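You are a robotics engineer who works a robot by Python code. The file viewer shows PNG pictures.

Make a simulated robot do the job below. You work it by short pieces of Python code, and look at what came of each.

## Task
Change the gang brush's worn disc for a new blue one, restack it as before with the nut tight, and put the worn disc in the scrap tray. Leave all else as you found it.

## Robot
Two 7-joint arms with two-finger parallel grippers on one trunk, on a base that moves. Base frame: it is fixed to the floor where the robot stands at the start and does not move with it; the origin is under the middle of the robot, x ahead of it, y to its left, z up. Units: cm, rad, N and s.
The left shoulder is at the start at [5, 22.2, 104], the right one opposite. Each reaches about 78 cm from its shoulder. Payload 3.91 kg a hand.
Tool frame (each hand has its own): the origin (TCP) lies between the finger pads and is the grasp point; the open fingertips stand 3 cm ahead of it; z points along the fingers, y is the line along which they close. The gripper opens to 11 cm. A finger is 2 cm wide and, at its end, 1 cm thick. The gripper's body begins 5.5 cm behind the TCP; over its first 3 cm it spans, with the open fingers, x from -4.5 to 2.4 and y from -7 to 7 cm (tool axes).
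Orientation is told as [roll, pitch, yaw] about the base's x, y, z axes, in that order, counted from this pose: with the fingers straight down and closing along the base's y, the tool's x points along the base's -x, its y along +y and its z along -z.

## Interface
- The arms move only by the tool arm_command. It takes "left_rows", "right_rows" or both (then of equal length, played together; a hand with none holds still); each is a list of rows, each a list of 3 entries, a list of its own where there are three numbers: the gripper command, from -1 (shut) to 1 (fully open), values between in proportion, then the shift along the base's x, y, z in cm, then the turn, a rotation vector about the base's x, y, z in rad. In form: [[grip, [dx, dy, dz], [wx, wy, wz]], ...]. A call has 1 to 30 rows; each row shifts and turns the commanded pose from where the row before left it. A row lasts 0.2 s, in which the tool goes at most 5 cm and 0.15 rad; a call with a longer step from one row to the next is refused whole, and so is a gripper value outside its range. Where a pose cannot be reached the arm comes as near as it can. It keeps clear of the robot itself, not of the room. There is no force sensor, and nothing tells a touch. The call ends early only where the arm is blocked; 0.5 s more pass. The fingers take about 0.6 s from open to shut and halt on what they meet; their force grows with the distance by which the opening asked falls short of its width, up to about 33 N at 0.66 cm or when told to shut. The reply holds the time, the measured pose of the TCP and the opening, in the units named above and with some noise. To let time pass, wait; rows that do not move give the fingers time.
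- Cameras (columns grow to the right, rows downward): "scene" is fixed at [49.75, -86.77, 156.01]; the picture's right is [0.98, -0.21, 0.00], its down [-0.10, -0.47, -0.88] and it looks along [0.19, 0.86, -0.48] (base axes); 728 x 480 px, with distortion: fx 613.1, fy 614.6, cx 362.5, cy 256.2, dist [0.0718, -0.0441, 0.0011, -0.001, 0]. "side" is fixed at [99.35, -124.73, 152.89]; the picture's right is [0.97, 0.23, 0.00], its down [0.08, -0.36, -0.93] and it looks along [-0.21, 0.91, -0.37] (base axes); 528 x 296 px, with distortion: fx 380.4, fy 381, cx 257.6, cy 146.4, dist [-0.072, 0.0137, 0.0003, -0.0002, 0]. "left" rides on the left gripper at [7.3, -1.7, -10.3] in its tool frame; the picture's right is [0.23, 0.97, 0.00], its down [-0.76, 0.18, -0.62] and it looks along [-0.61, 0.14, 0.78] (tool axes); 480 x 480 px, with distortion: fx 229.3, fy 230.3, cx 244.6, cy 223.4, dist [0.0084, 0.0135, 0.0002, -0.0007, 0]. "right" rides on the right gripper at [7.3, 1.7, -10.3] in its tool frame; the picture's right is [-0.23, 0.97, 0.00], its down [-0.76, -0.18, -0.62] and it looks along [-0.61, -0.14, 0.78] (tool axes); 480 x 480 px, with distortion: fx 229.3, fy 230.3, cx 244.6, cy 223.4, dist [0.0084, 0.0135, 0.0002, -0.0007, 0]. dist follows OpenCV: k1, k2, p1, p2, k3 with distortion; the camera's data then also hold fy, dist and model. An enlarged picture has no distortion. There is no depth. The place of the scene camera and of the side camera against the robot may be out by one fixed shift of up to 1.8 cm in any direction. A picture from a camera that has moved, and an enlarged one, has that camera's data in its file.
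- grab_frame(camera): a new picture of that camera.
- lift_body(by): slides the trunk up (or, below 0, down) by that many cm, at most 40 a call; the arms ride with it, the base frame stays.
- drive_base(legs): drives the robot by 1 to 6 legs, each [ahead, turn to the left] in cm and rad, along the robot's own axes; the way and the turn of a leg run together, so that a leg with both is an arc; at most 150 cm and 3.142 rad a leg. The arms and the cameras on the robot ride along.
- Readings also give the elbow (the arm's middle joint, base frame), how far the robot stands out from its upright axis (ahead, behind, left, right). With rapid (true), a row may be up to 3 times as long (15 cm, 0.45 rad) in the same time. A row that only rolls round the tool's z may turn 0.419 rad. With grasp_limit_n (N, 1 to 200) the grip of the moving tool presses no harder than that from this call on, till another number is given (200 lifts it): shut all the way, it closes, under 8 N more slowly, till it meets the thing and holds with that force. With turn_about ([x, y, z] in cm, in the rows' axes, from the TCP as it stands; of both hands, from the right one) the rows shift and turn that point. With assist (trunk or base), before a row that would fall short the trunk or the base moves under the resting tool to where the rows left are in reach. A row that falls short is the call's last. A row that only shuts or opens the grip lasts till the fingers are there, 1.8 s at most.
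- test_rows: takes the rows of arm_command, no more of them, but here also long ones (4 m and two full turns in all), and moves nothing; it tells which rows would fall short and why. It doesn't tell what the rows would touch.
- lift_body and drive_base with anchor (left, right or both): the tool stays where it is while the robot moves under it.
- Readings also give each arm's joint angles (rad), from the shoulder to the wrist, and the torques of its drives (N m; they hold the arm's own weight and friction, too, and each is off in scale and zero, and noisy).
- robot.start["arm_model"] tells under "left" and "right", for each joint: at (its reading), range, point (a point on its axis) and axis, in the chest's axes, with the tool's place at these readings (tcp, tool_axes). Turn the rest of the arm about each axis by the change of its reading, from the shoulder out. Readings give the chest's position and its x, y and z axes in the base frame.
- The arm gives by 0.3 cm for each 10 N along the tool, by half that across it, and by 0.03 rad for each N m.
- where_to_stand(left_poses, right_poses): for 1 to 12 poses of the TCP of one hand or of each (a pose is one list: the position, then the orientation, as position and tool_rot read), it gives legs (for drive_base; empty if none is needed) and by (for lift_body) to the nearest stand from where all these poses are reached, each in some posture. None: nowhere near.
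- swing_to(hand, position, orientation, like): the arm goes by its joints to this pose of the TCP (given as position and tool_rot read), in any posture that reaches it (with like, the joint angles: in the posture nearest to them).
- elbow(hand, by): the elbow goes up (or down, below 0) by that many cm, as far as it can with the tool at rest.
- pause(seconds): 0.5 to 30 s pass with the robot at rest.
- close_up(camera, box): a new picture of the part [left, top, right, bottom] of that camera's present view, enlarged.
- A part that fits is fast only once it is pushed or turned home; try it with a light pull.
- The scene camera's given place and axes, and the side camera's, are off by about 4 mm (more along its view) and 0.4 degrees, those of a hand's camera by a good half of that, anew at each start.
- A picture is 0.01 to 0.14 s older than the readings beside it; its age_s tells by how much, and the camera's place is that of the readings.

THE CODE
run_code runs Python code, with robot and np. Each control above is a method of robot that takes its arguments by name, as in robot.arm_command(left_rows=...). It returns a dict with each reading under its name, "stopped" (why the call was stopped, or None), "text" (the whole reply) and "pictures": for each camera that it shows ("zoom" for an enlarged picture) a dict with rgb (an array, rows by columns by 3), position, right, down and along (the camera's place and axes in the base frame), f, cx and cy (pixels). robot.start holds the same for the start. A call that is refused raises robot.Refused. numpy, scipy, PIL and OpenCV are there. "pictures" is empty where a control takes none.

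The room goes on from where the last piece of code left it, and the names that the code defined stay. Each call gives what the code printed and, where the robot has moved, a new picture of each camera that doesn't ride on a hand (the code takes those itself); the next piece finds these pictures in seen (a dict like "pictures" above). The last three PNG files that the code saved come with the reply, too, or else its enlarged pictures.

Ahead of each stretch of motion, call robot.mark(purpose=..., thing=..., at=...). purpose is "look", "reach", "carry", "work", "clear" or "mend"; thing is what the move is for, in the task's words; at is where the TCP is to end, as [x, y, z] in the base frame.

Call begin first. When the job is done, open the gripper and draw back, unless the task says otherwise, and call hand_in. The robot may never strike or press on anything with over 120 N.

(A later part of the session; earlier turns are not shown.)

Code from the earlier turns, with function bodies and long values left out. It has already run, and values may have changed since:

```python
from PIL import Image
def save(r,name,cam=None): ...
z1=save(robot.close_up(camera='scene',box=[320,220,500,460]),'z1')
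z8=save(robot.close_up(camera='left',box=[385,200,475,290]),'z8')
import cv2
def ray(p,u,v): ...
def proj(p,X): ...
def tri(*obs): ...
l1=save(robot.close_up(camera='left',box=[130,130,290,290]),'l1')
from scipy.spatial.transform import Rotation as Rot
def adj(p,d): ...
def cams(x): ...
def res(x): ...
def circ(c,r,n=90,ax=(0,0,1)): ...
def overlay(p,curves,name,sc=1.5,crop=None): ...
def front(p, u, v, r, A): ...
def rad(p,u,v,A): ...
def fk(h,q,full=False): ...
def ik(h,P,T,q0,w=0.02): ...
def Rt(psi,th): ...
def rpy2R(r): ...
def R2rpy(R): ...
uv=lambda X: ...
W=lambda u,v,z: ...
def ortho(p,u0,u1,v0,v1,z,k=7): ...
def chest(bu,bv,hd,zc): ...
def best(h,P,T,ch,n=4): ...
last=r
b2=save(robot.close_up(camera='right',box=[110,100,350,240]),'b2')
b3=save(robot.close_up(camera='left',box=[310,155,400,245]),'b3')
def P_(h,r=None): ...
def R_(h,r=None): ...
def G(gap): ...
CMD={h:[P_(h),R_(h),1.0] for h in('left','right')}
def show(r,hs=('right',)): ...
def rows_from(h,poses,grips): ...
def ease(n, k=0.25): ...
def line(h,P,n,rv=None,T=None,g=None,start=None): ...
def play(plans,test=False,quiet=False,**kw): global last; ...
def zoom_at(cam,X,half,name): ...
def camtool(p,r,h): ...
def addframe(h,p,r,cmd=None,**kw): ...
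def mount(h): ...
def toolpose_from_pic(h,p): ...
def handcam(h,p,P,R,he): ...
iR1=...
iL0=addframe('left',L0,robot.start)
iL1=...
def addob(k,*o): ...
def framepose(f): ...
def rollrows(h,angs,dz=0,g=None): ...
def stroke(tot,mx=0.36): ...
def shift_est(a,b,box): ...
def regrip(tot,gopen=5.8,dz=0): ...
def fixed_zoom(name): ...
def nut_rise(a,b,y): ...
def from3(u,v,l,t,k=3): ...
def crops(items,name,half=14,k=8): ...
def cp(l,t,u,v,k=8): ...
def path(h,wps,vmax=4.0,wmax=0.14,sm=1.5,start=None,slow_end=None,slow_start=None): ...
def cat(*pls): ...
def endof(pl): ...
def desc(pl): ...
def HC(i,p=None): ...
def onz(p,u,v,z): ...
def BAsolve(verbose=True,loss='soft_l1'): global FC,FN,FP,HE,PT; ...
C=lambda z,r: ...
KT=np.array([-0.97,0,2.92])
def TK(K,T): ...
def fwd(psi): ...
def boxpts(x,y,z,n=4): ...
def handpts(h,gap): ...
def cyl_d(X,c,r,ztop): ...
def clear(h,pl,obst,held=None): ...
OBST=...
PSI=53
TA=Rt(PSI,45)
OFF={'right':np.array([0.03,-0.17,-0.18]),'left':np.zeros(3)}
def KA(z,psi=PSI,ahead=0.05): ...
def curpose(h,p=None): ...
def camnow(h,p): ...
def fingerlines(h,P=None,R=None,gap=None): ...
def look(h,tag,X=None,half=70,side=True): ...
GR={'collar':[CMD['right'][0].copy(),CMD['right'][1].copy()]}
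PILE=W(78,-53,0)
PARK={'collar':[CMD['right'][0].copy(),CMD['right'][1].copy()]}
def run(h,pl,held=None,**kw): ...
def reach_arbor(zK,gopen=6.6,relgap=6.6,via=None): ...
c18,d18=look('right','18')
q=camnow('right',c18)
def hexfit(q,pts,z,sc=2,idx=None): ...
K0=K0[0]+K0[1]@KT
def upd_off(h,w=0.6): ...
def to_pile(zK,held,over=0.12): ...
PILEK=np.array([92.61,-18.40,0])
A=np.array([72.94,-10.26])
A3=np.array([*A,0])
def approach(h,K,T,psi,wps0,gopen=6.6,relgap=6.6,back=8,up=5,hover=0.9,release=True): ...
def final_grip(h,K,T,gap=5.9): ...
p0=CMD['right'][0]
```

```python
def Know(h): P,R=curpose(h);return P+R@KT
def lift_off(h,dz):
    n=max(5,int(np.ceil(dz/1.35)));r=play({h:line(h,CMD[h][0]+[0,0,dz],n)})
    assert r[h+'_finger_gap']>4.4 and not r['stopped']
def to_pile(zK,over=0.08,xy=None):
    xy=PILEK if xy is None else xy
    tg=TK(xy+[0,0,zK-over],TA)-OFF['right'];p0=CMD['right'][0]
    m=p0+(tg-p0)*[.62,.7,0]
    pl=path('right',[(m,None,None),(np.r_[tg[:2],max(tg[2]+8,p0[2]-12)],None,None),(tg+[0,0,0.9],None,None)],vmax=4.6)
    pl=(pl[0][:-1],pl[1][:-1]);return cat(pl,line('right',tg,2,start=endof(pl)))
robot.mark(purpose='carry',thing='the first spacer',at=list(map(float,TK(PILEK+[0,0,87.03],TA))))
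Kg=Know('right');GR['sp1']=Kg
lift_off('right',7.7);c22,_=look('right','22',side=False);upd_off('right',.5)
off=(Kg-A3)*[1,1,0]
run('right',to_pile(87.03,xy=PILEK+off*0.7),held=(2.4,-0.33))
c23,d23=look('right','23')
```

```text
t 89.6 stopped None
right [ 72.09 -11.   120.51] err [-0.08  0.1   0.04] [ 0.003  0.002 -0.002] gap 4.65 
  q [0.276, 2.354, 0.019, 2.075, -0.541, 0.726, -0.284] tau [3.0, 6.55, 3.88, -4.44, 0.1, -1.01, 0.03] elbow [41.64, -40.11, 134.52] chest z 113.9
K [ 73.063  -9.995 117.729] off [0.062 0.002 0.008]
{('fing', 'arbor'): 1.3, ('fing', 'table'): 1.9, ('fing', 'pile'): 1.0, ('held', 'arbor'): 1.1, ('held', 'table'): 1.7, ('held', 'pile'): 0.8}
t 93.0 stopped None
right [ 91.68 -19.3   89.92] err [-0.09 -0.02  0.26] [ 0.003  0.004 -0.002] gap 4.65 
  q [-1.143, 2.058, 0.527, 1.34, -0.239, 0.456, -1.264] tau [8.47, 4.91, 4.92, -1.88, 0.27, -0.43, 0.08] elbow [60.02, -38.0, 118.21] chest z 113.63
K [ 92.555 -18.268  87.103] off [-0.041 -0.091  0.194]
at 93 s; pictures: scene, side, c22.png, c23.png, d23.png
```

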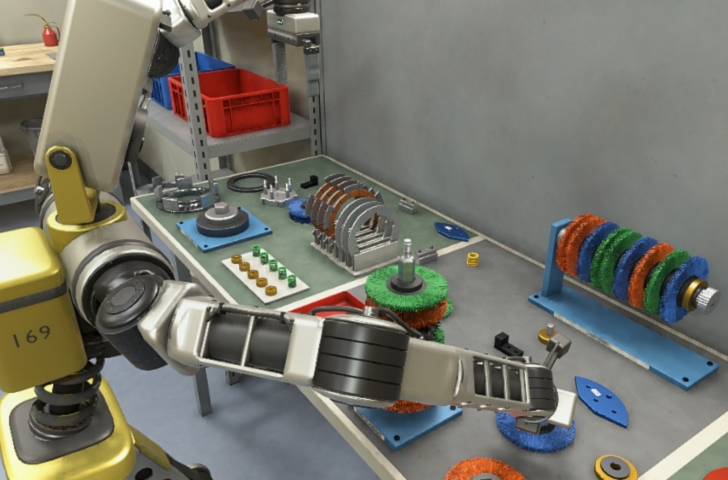

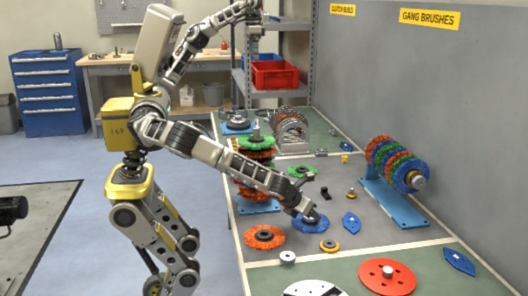

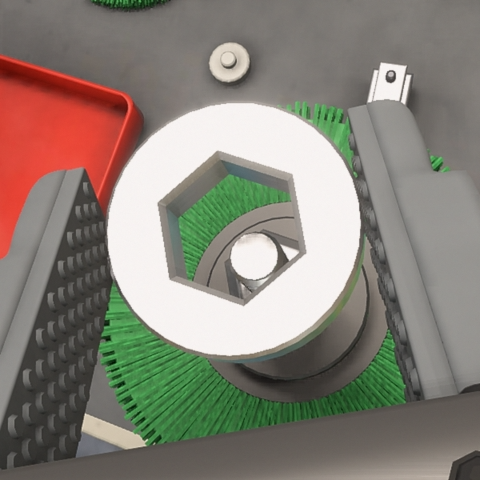

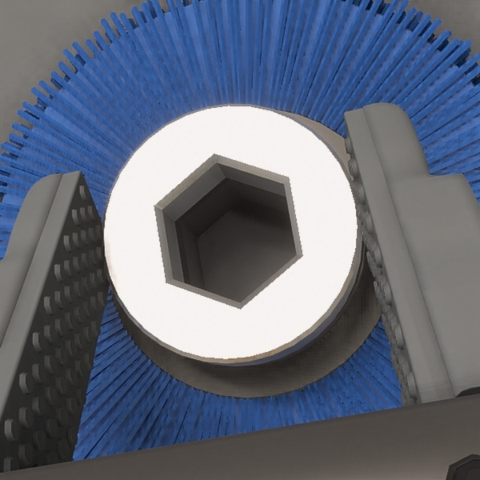

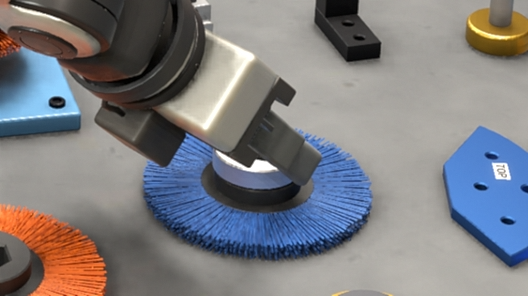

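```python
PARK['sp1']=87.1
OFF['right']=np.array([-0.02,-0.08,0.1])
def final_grip(h,K,T,gap=5.9,w=(0.35,0.35,0.7)):
    upd_off(h,np.array(w));R=curpose(h)[1]
    po,gr=line(h,np.array(K)-R@KT-OFF[h],2,g=G(gap))
    return play({h:(po+[po[-1]]*2,gr+[gr[-1],-1])})
def fetch_from_arbor(zK,thing,tag):
    robot.mark(purpose='reach',thing=thing,at=list(map(float,TK(KA(zK),TA))))
    p0=CMD['right'][0]
    run('right',approach('right',KA(zK),TA,PSI,[(p0+[0,0,4.5],None,6.6),(TK(W(66,-53,zK-1),TA),TA,6.6)]))
    final_grip('right',KA(zK),TA)
    return look('right',tag)
c24,d24=fetch_from_arbor(109.15,'the green disc','24')
```

```text
{('fing', 'stack'): 0.9, ('fing', 'arbor'): 2.0, ('fing', 'table'): 1.9, ('fing', 'pile'): 1.0, ('body', 'arbor'): 2.9}
t 96.8 stopped None
right [ 72.11 -11.26 112.81] err [-0.05 -0.02  0.11] [ 0.002  0.003 -0.007] gap 6.54 
  q [0.215, 2.367, -0.148, 2.238, -0.572, 0.456, -0.37] tau [3.59, 5.84, 3.45, -4.04, 0.07, -0.84, -0.07] elbow [42.92, -39.76, 135.16] chest z 113.87
t 98.5 stopped None
right [ 72.1  -11.31 112.02] err [-0.06 -0.07  0.17] [ 0.003  0.001 -0.006] gap 4.66 
  q [0.201, 2.368, -0.162, 2.253, -0.586, 0.421, -0.37] tau [3.49, 6.75, 3.82, -2.67, 0.2, -0.4, 0.01] elbow [42.88, -39.8, 134.83] chest z 113.87
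K [ 72.989 -10.186 109.13 ] off [-0.012 -0.046  0.03 ]
at 99 s; pictures: scene, side, c24.png, d24.png
```

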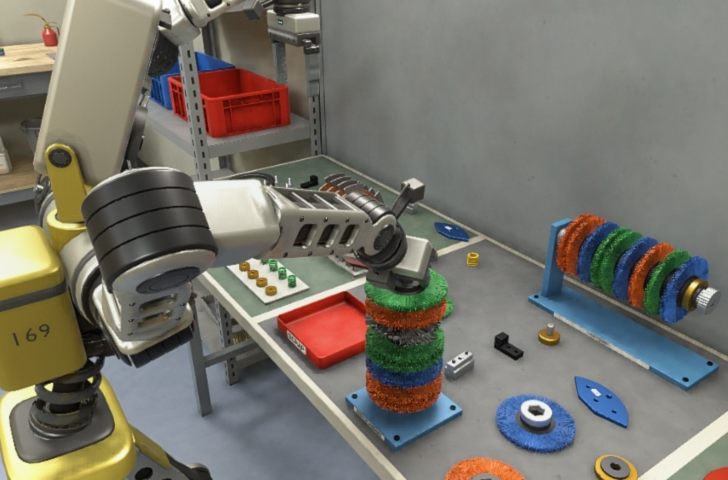

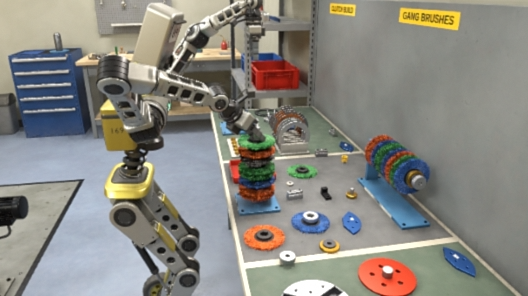

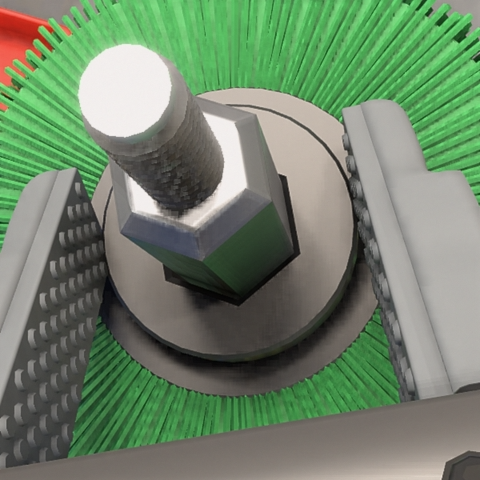

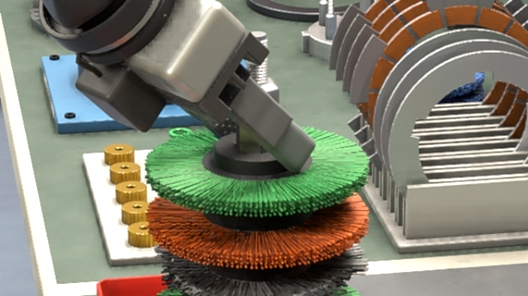

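```python
OBST['stack']=(A,6.3,106.0);OBST['pile']=(PILEK,6.2,85.8)
robot.mark(purpose='carry',thing='the green disc',at=list(map(float,TK(PILEK+[0,0,89.08],TA))))
GR['green']=Know('right')
lift_off('right',9.6);c25,_=look('right','25',side=False);upd_off('right',.35)
run('right',to_pile(89.08,xy=PILEK+[-.02,.05,0]),held=(6.3,-1.12))
c26,d26=look('right','26')
```

```text
t 100.5 stopped None
right [ 72.02 -11.5  121.55] err [-0.14 -0.26  0.1 ] [ 0.003  0.001 -0.007] gap 4.66 
  q [0.291, 2.323, 0.044, 2.053, -0.578, 0.778, -0.251] tau [3.08, 6.91, 4.25, -4.87, 0.16, -0.92, -0.05] elbow [41.87, -40.69, 134.0] chest z 114.1
K [ 72.954 -10.443 118.746] off [-0.046 -0.301  0.047]
{('fing', 'arbor'): 2.3, ('fing', 'pile'): 3.1, ('held', 'arbor'): 1.3, ('held', 'table'): 2.9, ('held', 'pile'): 2.0}
t 103.5 stopped None
right [ 91.63 -19.21  91.99] err [-0.16  0.09  0.29] [ 0.003  0.001 -0.006] gap 4.66 
  q [-1.11, 2.028, 0.564, 1.361, -0.38, 0.48, -1.138] tau [8.96, 4.84, 4.81, -1.93, 0.17, -0.47, 0.04] elbow [59.56, -38.81, 118.53] chest z 114.1
K [ 92.558 -18.162  89.108] off [-0.07   0.031  0.156]
at 104 s; pictures: scene, side, c25.png, c26.png, d26.png
```

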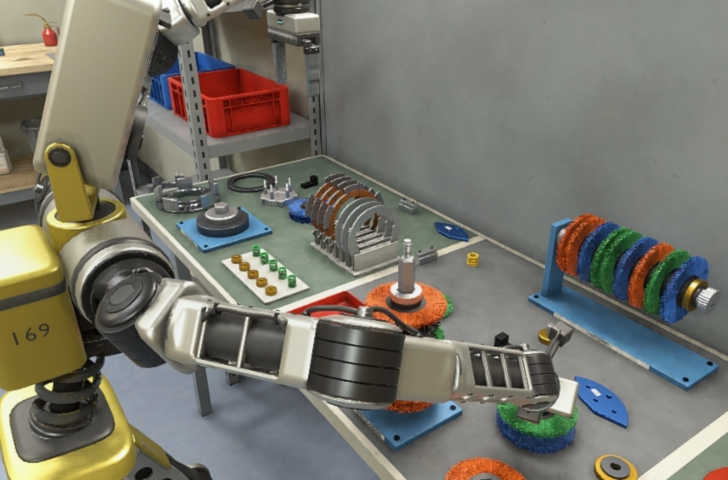

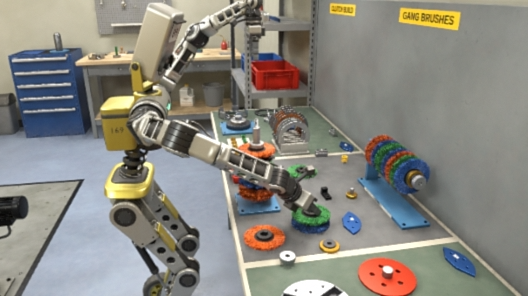

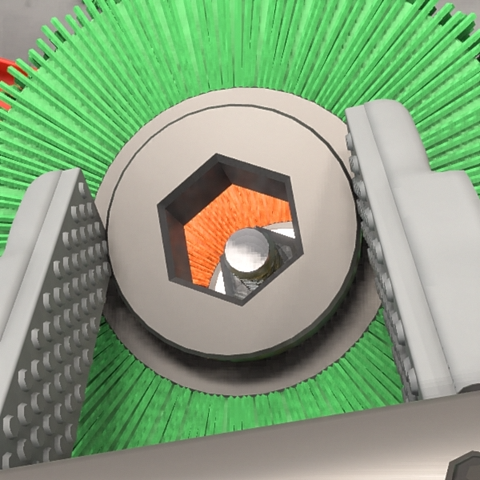

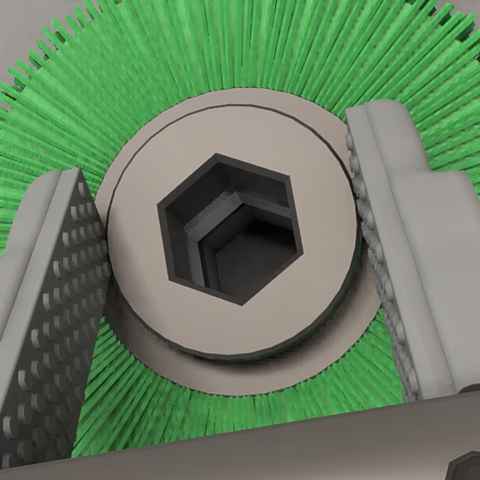

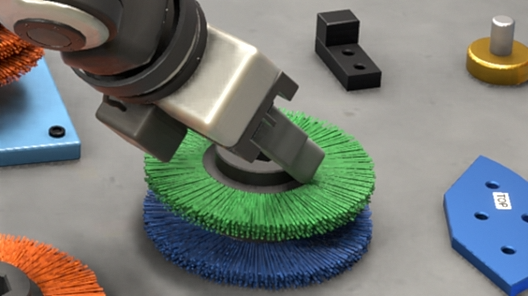

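```python
PARK['green']=89.1;OBST['pile']=(PILEK,6.2,88.8)
OFF['right']=np.array([-0.04,-0.1,0.08])
c27,d27=fetch_from_arbor(107.17,'the second spacer','27')
```

```text
{('fing', 'stack'): 1.9, ('fing', 'arbor'): 2.0, ('fing', 'pile'): 0.1, ('body', 'arbor'): 2.1}
t 107.5 stopped None
right [ 71.98 -11.25 110.64] err [-0.2  -0.03 -0.1 ] [0.004 0.008 0.   ] gap 6.6 
  q [0.175, 2.351, -0.176, 2.269, -0.62, 0.387, -0.365] tau [3.97, 6.52, 3.6, -3.57, -0.01, -0.9, -0.04] elbow [43.69, -39.7, 134.62] chest z 114.11
t 109.1 stopped None
right [ 72.13 -11.28 110.07] err [-0.11 -0.04  0.06] [ 0.004  0.006 -0.004] gap 4.65 
  q [0.157, 2.347, -0.182, 2.271, -0.628, 0.367, -0.37] tau [3.81, 6.6, 3.76, -3.49, 0.02, -0.8, -0.03] elbow [44.3, -39.51, 134.66] chest z 114.12
K [ 73.072 -10.224 107.223] off [ 0.017 -0.095 -0.039]
at 109 s; pictures: scene, side, c27.png, d27.png
```

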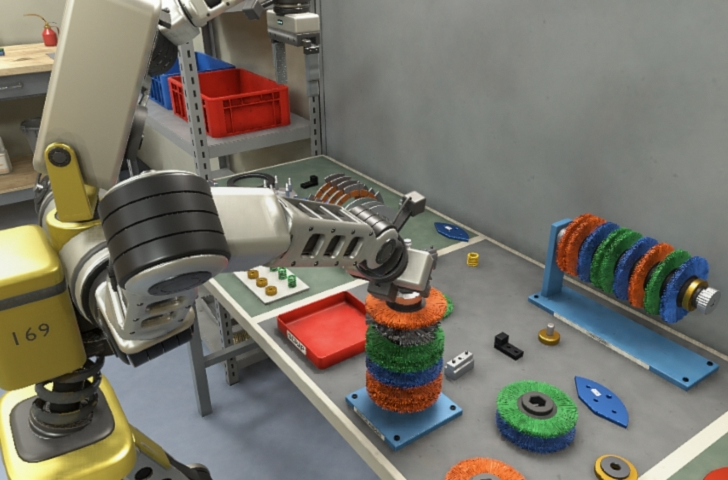

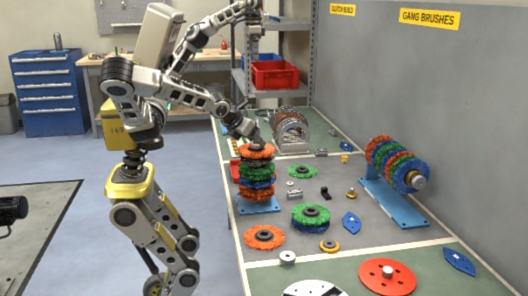

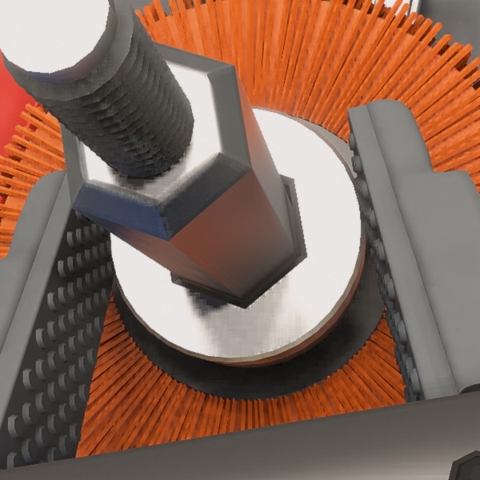

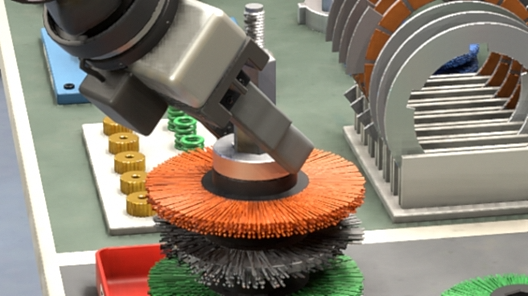

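```python
robot.mark(purpose='carry',thing='the second spacer',at=list(map(float,TK(PILEK+[0,0,90.14],TA))))
GR['sp2']=Know('right')
lift_off('right',10.7);c28,_=look('right','28',side=False);upd_off('right',.35)
run('right',to_pile(90.14,xy=PILEK+[0.02,.12,0]),held=(2.4,-0.39))
c29,d29=look('right','29')
```

```text
t 111.0 stopped None
right [ 72.21 -11.13 120.79] err [-0.03  0.11  0.08] [ 0.004  0.005 -0.004] gap 4.65 
  q [0.278, 2.33, 0.035, 2.065, -0.567, 0.752, -0.264] tau [3.04, 6.79, 3.88, -4.46, 0.12, -0.94, 0.01] elbow [41.68, -40.37, 134.17] chest z 113.99
K [ 73.053 -10.092 117.971] off [-0.002  0.038  0.01 ]
{('fing', 'arbor'): 1.6, ('fing', 'pile'): 1.2, ('held', 'arbor'): 1.3, ('held', 'pile'): 0.9}
t 114.2 stopped None
right [ 91.79 -19.47  92.96] err [-0.06 -0.14  0.09] [ 0.007  0.003 -0.003] gap 4.65 
  q [-1.063, 2.033, 0.534, 1.356, -0.379, 0.508, -1.124] tau [8.17, 4.57, 4.37, -1.86, 0.14, -0.16, -0.04] elbow [59.32, -38.64, 119.48] chest z 114.0
K [ 92.682 -18.448  90.199] off [ 0.008 -0.226  0.082]
at 114 s; pictures: scene, side, c28.png, c29.png, d29.png
```

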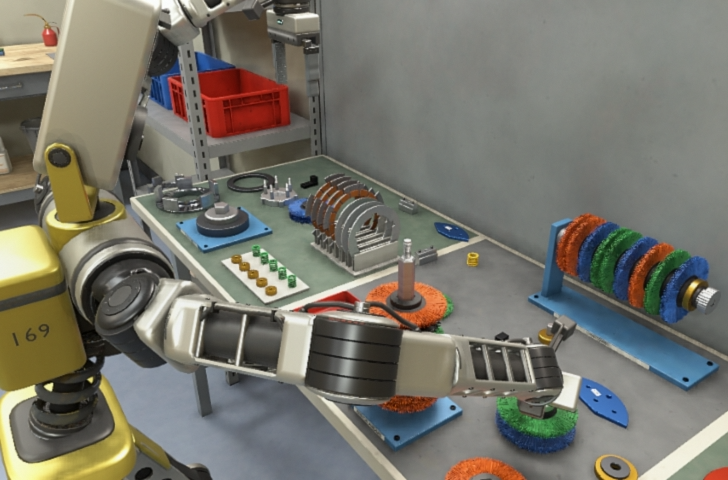

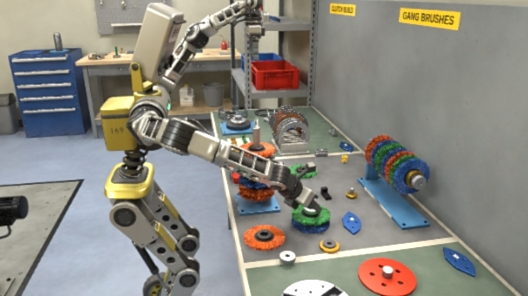

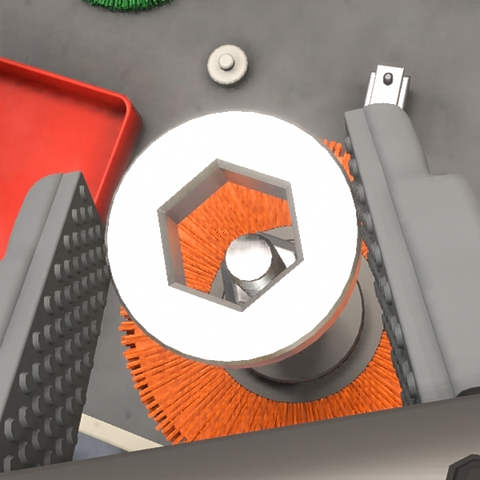

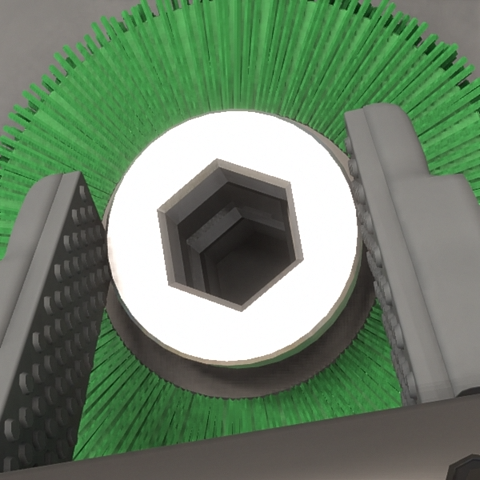

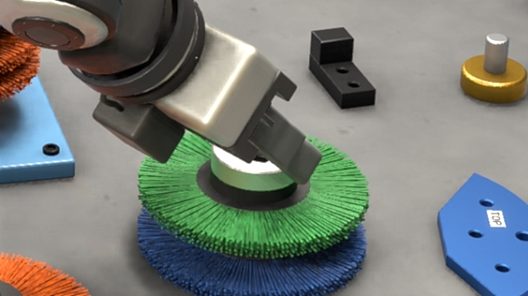

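```python
PARK['sp2']=90.2
OFF['right']=np.array([-0.04,-0.08,0.0])
c30,d30=fetch_from_arbor(106.2,'the orange disc','30')
```

```text
{('fing', 'stack'): 1.0, ('fing', 'arbor'): 2.0, ('fing', 'pile'): 1.2, ('body', 'arbor'): 2.1}
t 118.1 stopped None
right [ 71.93 -11.43 109.89] err [-0.25 -0.19  0.04] [ 0.004  0.005 -0.005] gap 6.53 
  q [0.195, 2.272, -0.178, 2.281, -0.806, 0.415, -0.222] tau [3.65, 6.37, 3.7, -3.52, -0.02, -0.92, -0.07] elbow [44.21, -41.17, 132.72] chest z 113.97
t 119.8 stopped None
right [ 71.94 -11.31 109.02] err [-0.29 -0.1   0.06] [ 0.005  0.004 -0.007] gap 4.67 
  q [0.169, 2.274, -0.185, 2.29, -0.822, 0.38, -0.216] tau [3.52, 7.08, 3.84, -3.26, 0.01, -0.85, 0.0] elbow [44.77, -41.17, 133.03] chest z 113.97
K [ 72.806 -10.255 106.242] off [-0.247 -0.158  0.026]
at 120 s; pictures: scene, side, c30.png, d30.png
```

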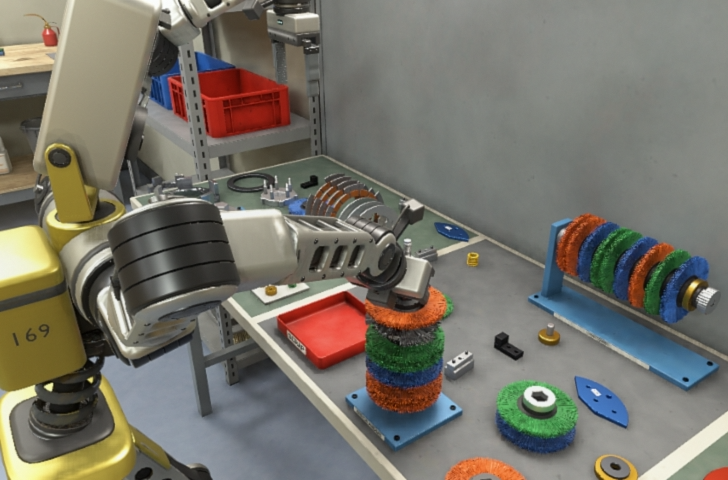

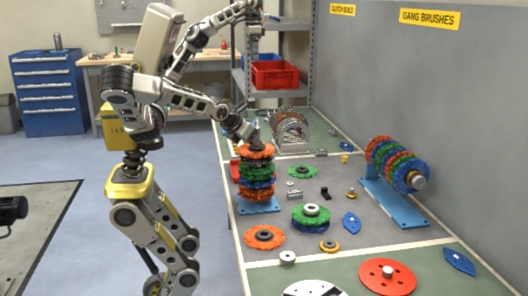

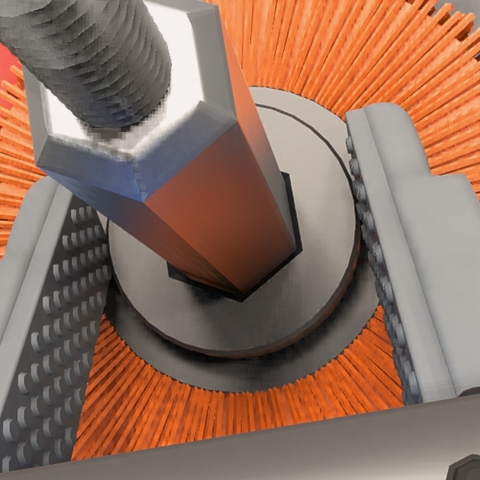

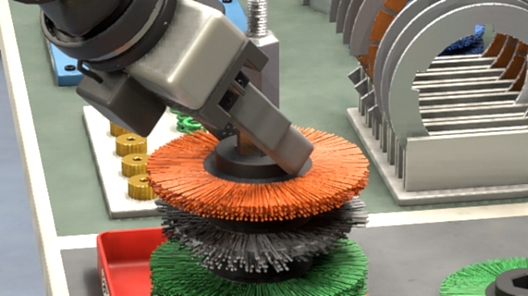

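```python
OBST['stack']=(A,6.3,103.0)
robot.mark(purpose='carry',thing='the orange disc',at=list(map(float,TK(PILEK+[0,0,92.2],TA))))
GR['orange']=Know('right')
lift_off('right',12.6);c31,_=look('right','31',side=False);upd_off('right',.35)
run('right',to_pile(92.2,xy=PILEK+[-0.1,.03,0]),held=(6.3,-1.21))
c32,d32=look('right','32')
```

```text
t 122.2 stopped None
right [ 72.13 -11.32 121.56] err [-0.1  -0.11 -0.  ] [ 0.004  0.006 -0.004] gap 4.67 
  q [0.279, 2.316, 0.065, 2.042, -0.581, 0.791, -0.241] tau [3.25, 7.0, 4.29, -4.99, 0.14, -0.93, 0.03] elbow [42.05, -40.76, 133.5] chest z 113.96
K [ 73.025 -10.229 118.777] off [-0.024 -0.133 -0.038]
{('fing', 'arbor'): 2.4, ('fing', 'pile'): 3.3, ('held', 'arbor'): 1.3, ('held', 'pile'): 2.1}
t 125.4 stopped None
right [ 91.49 -19.64  95.06] err [-0.25 -0.3   0.17] [ 0.005  0.004 -0.005] gap 4.67 
  q [-0.965, 2.023, 0.483, 1.393, -0.429, 0.527, -1.059] tau [8.23, 6.44, 5.41, -2.64, 0.34, -0.45, -0.08] elbow [58.51, -39.3, 120.51] chest z 113.96
K [ 92.435 -18.501  92.225] off [-0.13  -0.267  0.08 ]
at 125 s; pictures: scene, side, c31.png, c32.png, d32.png
```

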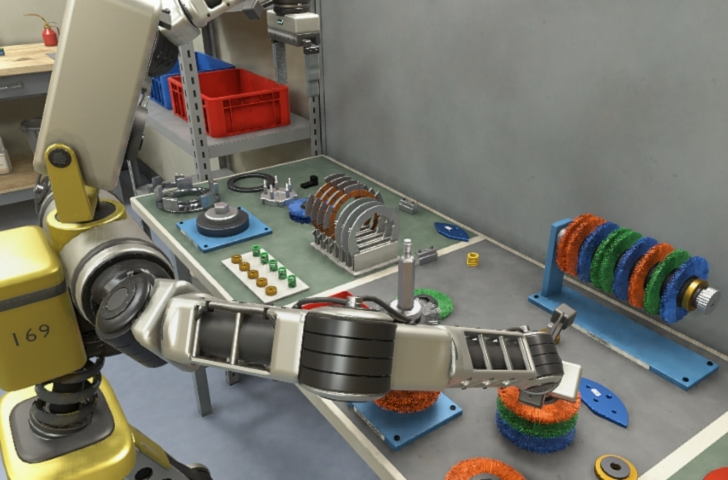

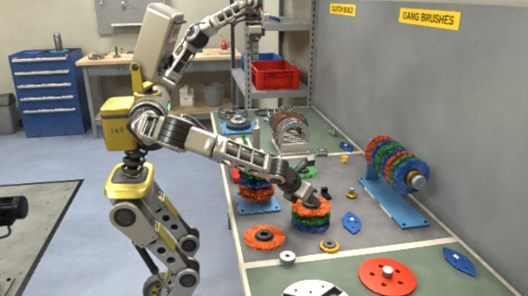

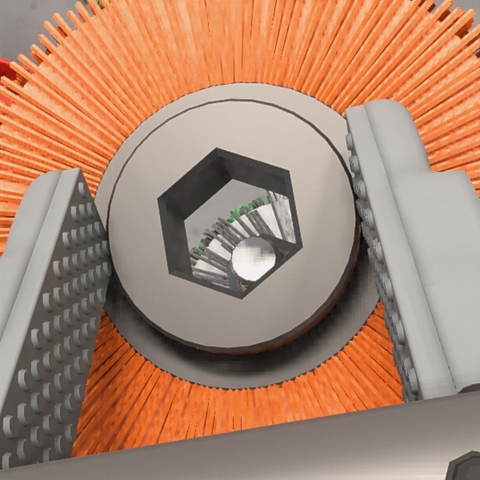

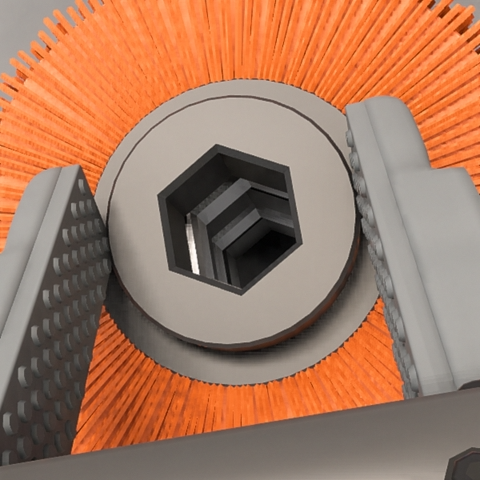

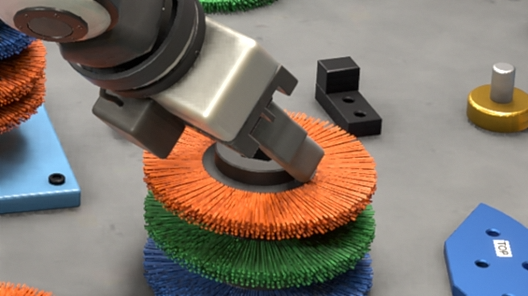

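```python
PARK['orange']=92.22;OBST['pile']=(PILEK,6.2,91.9)
OFF['right']=np.array([-0.1,-0.13,0.0])
c33,d33=fetch_from_arbor(104.17,'the third spacer','33')
```

```text
{('fing', 'stack'): 2.0, ('fing', 'arbor'): 2.0, ('fing', 'pile'): 0.2, ('body', 'arbor'): 2.1}
t 128.9 stopped None
right [ 72.06 -11.35 107.99] err [-0.18 -0.16  0.17] [ 0.005  0.004 -0.005] gap 6.61 
  q [0.136, 2.286, -0.201, 2.302, -0.824, 0.33, -0.232] tau [3.55, 7.42, 4.04, -2.84, -0.02, -0.93, 0.07] elbow [45.27, -40.51, 133.47] chest z 114.02
t 130.6 stopped None
right [ 72.   -11.36 106.89] err [-0.24 -0.19  0.03] [ 0.004  0.004 -0.004] gap 4.66 
  q [0.106, 2.292, -0.213, 2.313, -0.843, 0.286, -0.23] tau [4.05, 6.35, 3.65, -3.02, 0.01, -0.82, -0.03] elbow [45.6, -40.15, 133.43] chest z 114.02
K [ 72.907 -10.207 104.118] off [-0.156 -0.147  0.013]
at 131 s; pictures: scene, side, c33.png, d33.png
```

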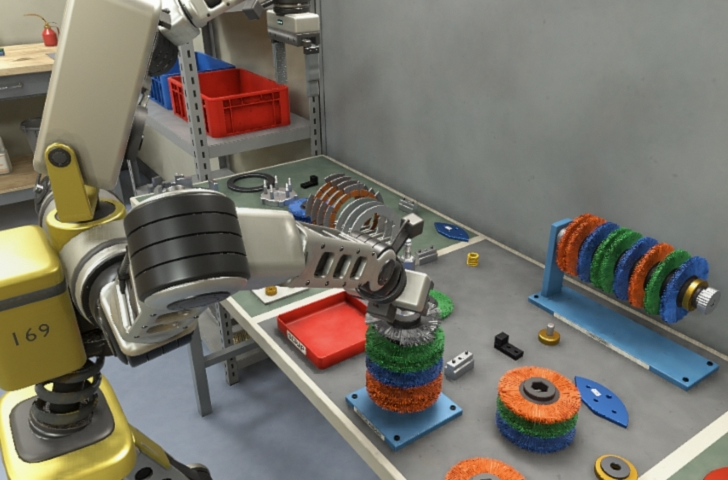

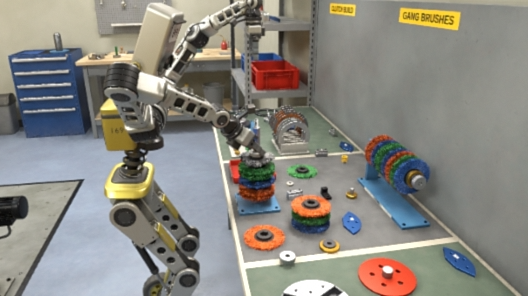

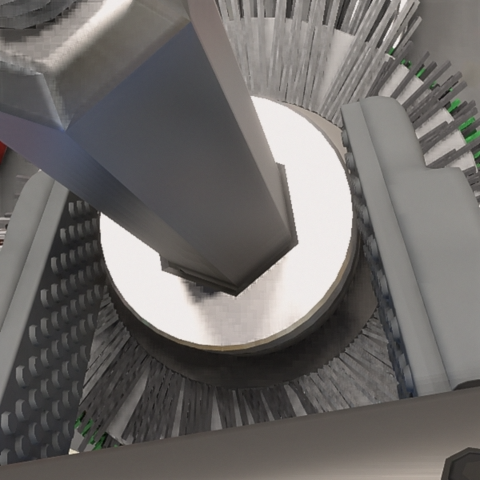

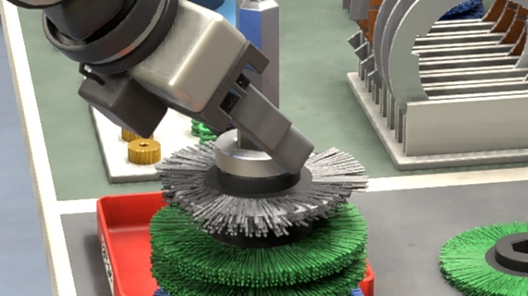

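```python
robot.mark(purpose='carry',thing='the third spacer: off the arbor and hold it aside',at=list(map(float,TK(W(66,-62,118),TA))))
GR['sp3']=Know('right');GR['sp3cmd']=CMD['right'][0].copy()
lift_off('right',13.9);c34,_=look('right','34',side=False);upd_off('right',.35)
SP3TOP=CMD['right'][0].copy()
qL0=HC(iL0,z8);qL1=HC(iL1,b3)
im=cv2.resize(z8['rgb'][200:310,210:330],None,fx=7,fy=7,interpolation=cv2.INTER_CUBIC);Image.fromarray(np.clip(im*1.8,0,255).astype(np.uint8)).save('hx.png')
qa=HC(iL0,l1);qb=HC(iR1,b2);qs=adj(z1,FC['S'])
for n,o in [('near right',[(qa,131,99),(qb,360,121),(qs,183,274)]),('far right',[(qa,200,284),(qb,378,260)]),('far left',[(qa,396,257),(qs,235,144)]),('near left',[(qa,368,61),(qs,99,192)])]:
    X,e=tri(*o);print(n,uv(X),X[2],e)
```

```text
t 133.2 stopped None
right [ 71.99 -11.13 121.09] err [-0.25  0.04  0.33] [ 0.003  0.005 -0.006] gap 4.66 
  q [0.283, 2.32, 0.049, 2.063, -0.585, 0.766, -0.241] tau [3.2, 6.47, 4.22, -4.7, 0.1, -0.95, 0.03] elbow [41.96, -40.73, 133.97] chest z 113.99
K [ 72.909 -10.124 118.256] off [-0.154 -0.061  0.252]
near right [ 57.1 -21.7] 87.84 [0.2, 0.28, 0.15]
far right [ 73.9 -21.9] 87.29 [0.08, 0.08]
far left [73.7 -5.2] 87.51 [0.08, 0.08]
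near left [57.4 -5.1] 87.61 [0.09, 0.09]
at 133 s; pictures: scene, side, c34.png, hx.png
```

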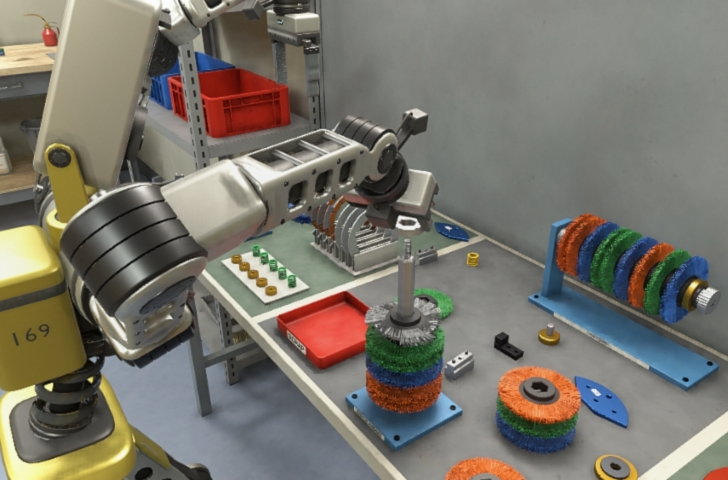

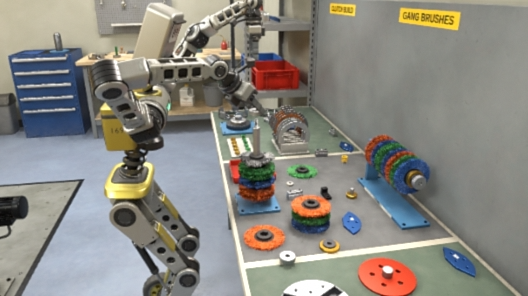

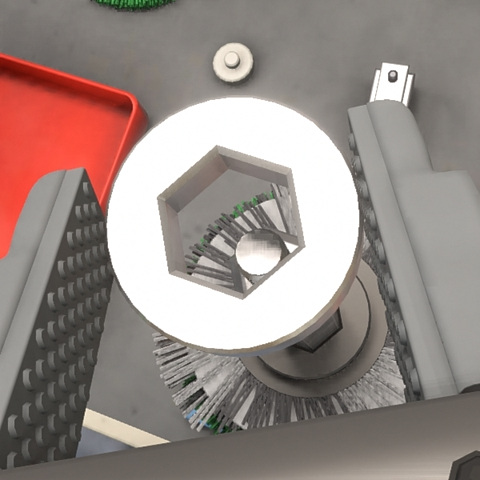

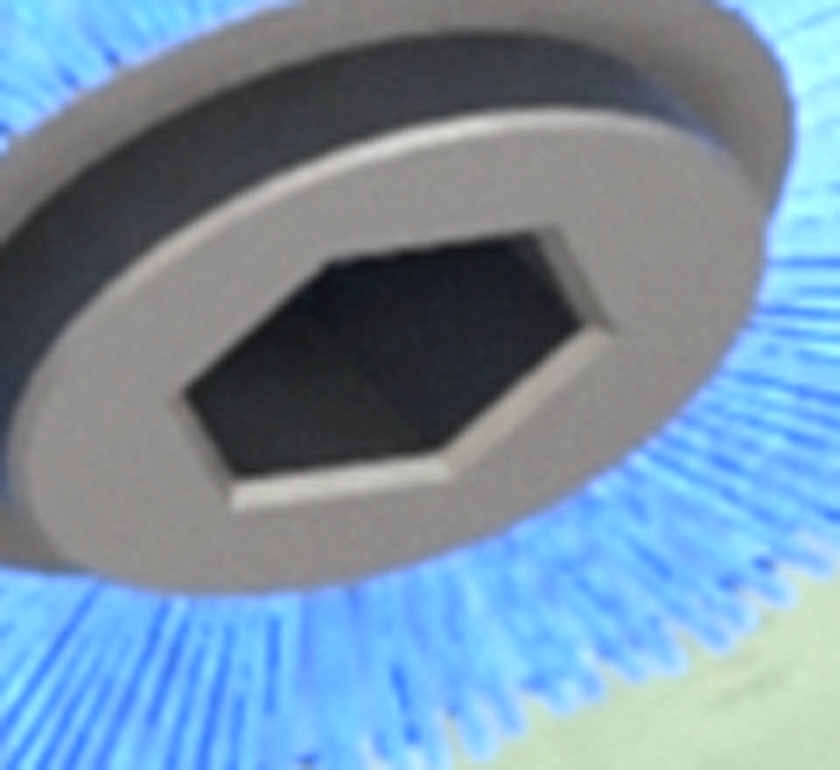

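```python
def hexfit(q,pts,z,idx=None):
    X=np.array([onz(q,u,v,z)[:2] for u,v in pts]);c=X[:,0]+1j*X[:,1]
    idx=np.arange(len(pts)) if idx is None else np.array(idx)
    M=np.stack([np.ones(len(pts)),np.exp(-1j*np.pi/3*idx)],1);s=np.linalg.lstsq(M,c,rcond=None)[0]
    return np.array([s[0].real,s[0].imag]).round(3),round(float(abs(s[1])),3),round(float(np.degrees(np.angle(s[1]))%60),1),float(np.abs(M@s-c).max().round(3))
print('new blue',hexfit(qL0,[from3(u,v,210,200,7) for u,v in [(327,260),(552,226),(620,333),(457,479),(233,512),(166,401)]],88.55))
PSL=-18;TL=Rt(PSL,45)
CMD['left']=[Know('left')-curpose('left')[1]@KT,curpose('left')[1],1.0];print(CMD['left'][0],P_('left'))
OBST['stack']=(A,6.3,103.0)
tgL=TK(KA(103.2,PSL),TL);f=fwd(PSL)
pL=CMD['left'][0]
rvtot=Rot.from_matrix(TL@CMD['left'][1].T).as_rotvec();print(rvtot)
mid=Rt(-75,15)
plL=path('left',[(W(62,-12,124),mid,9),(tgL-f*8+[0,0,6],TL,6.8),(tgL-f*1.2+[0,0,2.2],TL,6.8)],vmax=4.6)
plR=path('right',[(TK(W(66,-62,118),TA),None,None)],vmax=4.0)
desc(plL);clear('left',plL,OBST);t=play({'left':plL,'right':plR},test=True)
```

```text
new blue (array([68.892, 70.711]), 1.472, 56.7, 0.031)
[ 62.608  29.486 132.18 ] [ 62.65  29.56 132.14]
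[-1.011 -0.028  2.299]
[69.1  2.6] 132.14 tilt 0 psi -158 g 1.00
[68.9  2.1] 131.84 tilt 1 psi -155 g 0.98
[68.3  0.9] 131.19 tilt 2 psi -149 g 0.96
[67.6 -0.4] 130.44 tilt 3 psi -141 g 0.92
[67.  -1.8] 129.69 tilt 5 psi -133 g 0.89
[66.3 -3.2] 128.91 tilt 6 psi -125 g 0.85
[65.6 -4.5] 128.16 tilt 8 psi -118 g 0.82
[65.  -5.9] 127.4 tilt 9 psi -110 g 0.79
[64.3 -7.2] 126.65 tilt 11 psi -102 g 0.75
[63.7 -8.6] 125.9 tilt 12 psi -94 g 0.72
[ 63. -10.] 125.12 tilt 13 psi -86 g 0.69
[ 62.3 -11.5] 124.29 tilt 15 psi -79 g 0.65
[ 61.6 -13.4] 123.17 tilt 17 psi -72 g 0.61
[ 60.9 -15.7] 121.73 tilt 21 psi -64 g 0.56
[ 60.2 -18.2] 120.25 tilt 24 psi -57 g 0.51
[ 59.4 -20.6] 118.77 tilt 28 psi -50 g 0.46
[ 58.7 -23. ] 117.29 tilt 32 psi -43 g 0.41
[ 58.  -25.5] 115.82 tilt 36 psi -36 g 0.36
[ 57.2 -28. ] 114.3 tilt 39 psi -29 g 0.31
[ 56.8 -30.4] 112.76 tilt 43 psi -23 g 0.27
[ 57.8 -32.9] 110.96 tilt 45 psi -19 g 0.24
[ 59.9 -35.1] 109.14 tilt 45 psi -18 g 0.24
[ 61.1 -36.1] 108.28 tilt 45 psi -18 g 0.24
[ 61.2 -36.3] 108.15 tilt 45 psi -18 g 0.24
{('fing', 'stack'): 2.3, ('fing', 'arbor'): 2.1, ('body', 'arbor'): 3.4}
every row is in reach
at 133 s; pictures: scene, side
```

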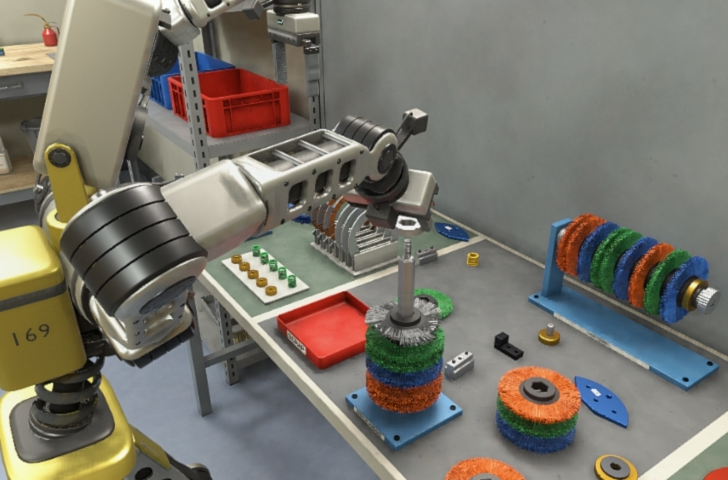

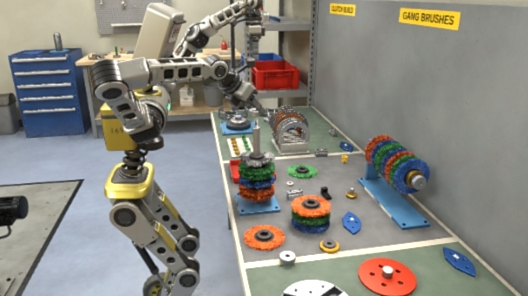

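```python
robot.mark(purpose='reach',thing='the worn disc',at=list(map(float,tgL)))
play({'left':plL,'right':plR})
L2=save(robot.grab_frame(camera='left'),'l_2');iL2=addframe('left',L2,last,CMD['left'])
c35=zoom_at('left',[*A,107],110,'c35');d35=zoom_at('side',[*A,106],25,'d35');s35=zoom_at('scene',[*A,106],45,'s35')
def hexc(z,r,ang=52.6,c=None):
    c=A if c is None else c;t=np.radians(ang+60*np.arange(7));return np.c_[c[0]+r*np.cos(t),c[1]+r*np.sin(t),np.full(7,z)]
overlay(camnow('left',c35),[C(116.25,.5),hexc(113.65,.94),hexc(103.83,1.49),C(103.83,2.35),C(102.93,3.05)]+fingerlines('left')[::2],'ov1',sc=2)
overlay(adj(s35,FC['S']),fingerlines('left')+[C(103.83,2.35),C(102.93,3.05)],'ov2',sc=1.5)
print(Know('left'))
```

```text
t 139.9 stopped None
left [ 70.46  -9.47 108.14] err [-0.07  0.01 -0.01] [ 0.006  0.003 -0.   ] gap 6.78 
  q [1.957, -0.284, -1.632, 1.466, -1.923, 1.112, 1.253] tau [11.18, 2.98, 4.44, -2.17, -0.63, -0.36, 0.05] elbow [49.54, 22.05, 124.31] chest z 114.02
right [ 84.06 -32.39 121.11] err [-0.09 -0.01  0.36] [ 0.005  0.004 -0.005] gap 4.66 
  q [0.089, 2.012, 0.026, 1.257, -0.597, 1.276, -0.846] tau [4.31, 12.1, 5.05, -2.35, 0.43, -0.6, -0.02] elbow [48.11, -43.95, 126.88] chest z 114.02
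[ 71.855  -9.876 105.403]
at 140 s; pictures: scene, side, s35.png, ov1.png, ov2.png
```

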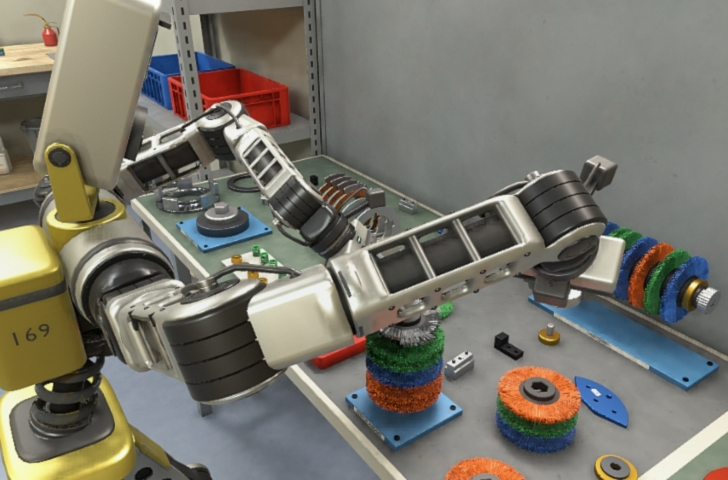

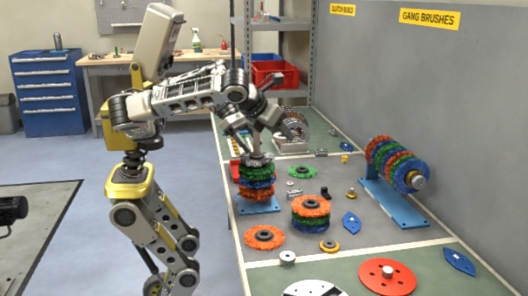

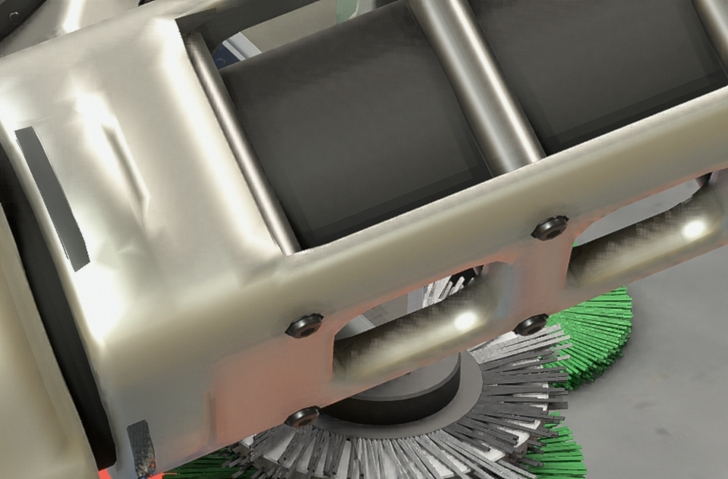

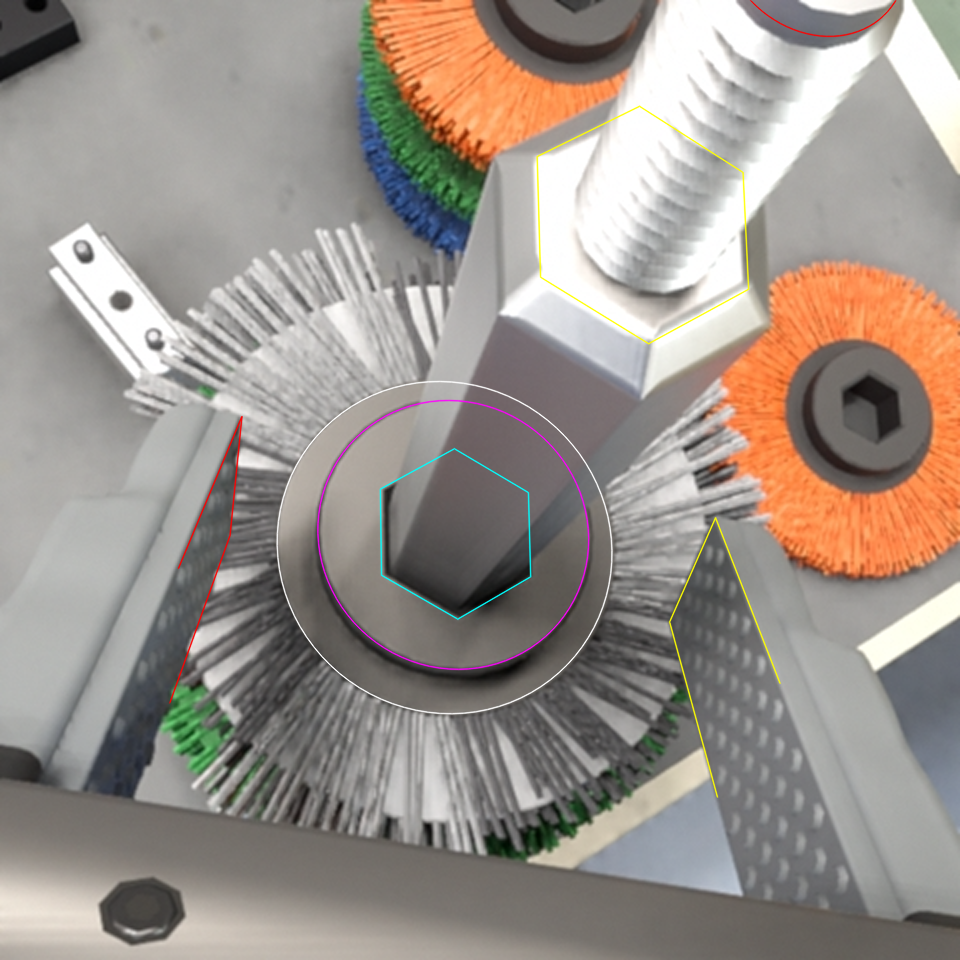

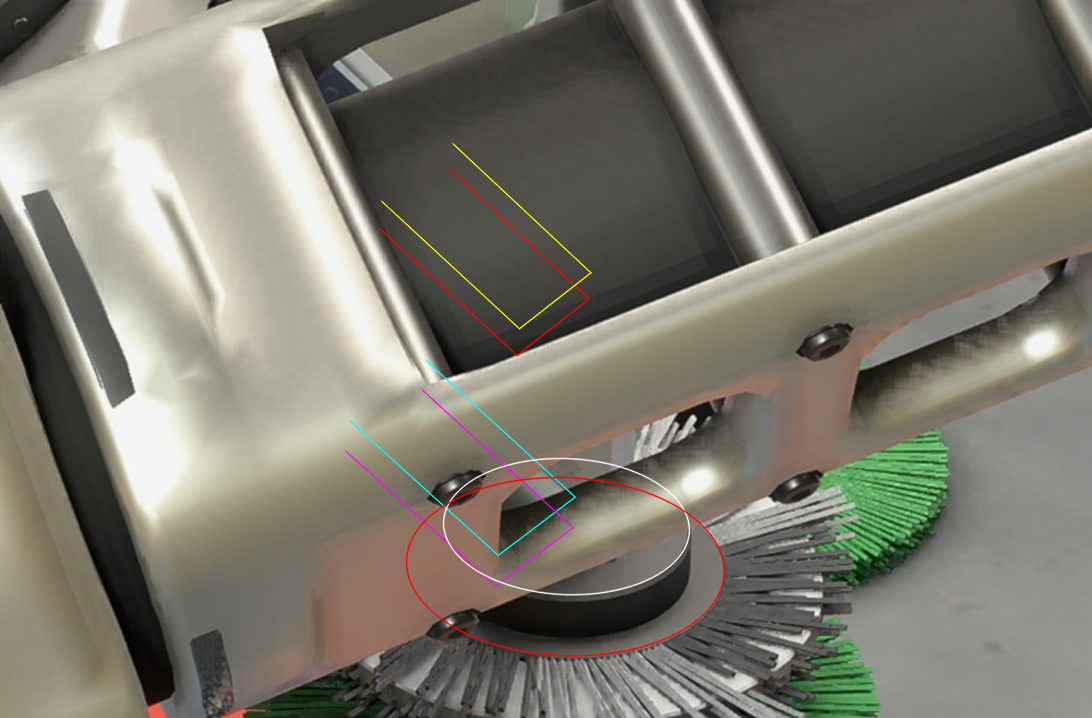

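```python
upd_off('left',0.7);R=curpose('left')[1]
po,gr=line('left',KA(103.2,PSL)-R@KT-OFF['left'],4,g=G(5.9))
pl=(po+[po[-1]]*2,gr+[gr[-1],-1])
up=line('left',po[-1][0]+[0,0,15.6],12,start=endof(pl))
t=play({'left':cat(pl,up)},test=True)
if 'every row' in t['text']:
    play({'left':pl})
    c36,d36=look('left','36')
```

```text
every row is in reach
t 141.9 stopped None
left [ 71.69  -9.81 105.96] err [0.02 0.06 0.01] [-0.001  0.006  0.001] gap 4.69 
  q [1.911, -0.309, -1.672, 1.426, -1.962, 1.073, 1.26] tau [11.4, 2.72, 4.55, -2.26, -0.54, -0.22, -0.05] elbow [50.1, 21.61, 123.23] chest z 114.02
K [ 72.988 -10.225 103.232] off [0.02  0.077 0.039]
at 142 s; pictures: scene, side, c36.png, d36.png
```

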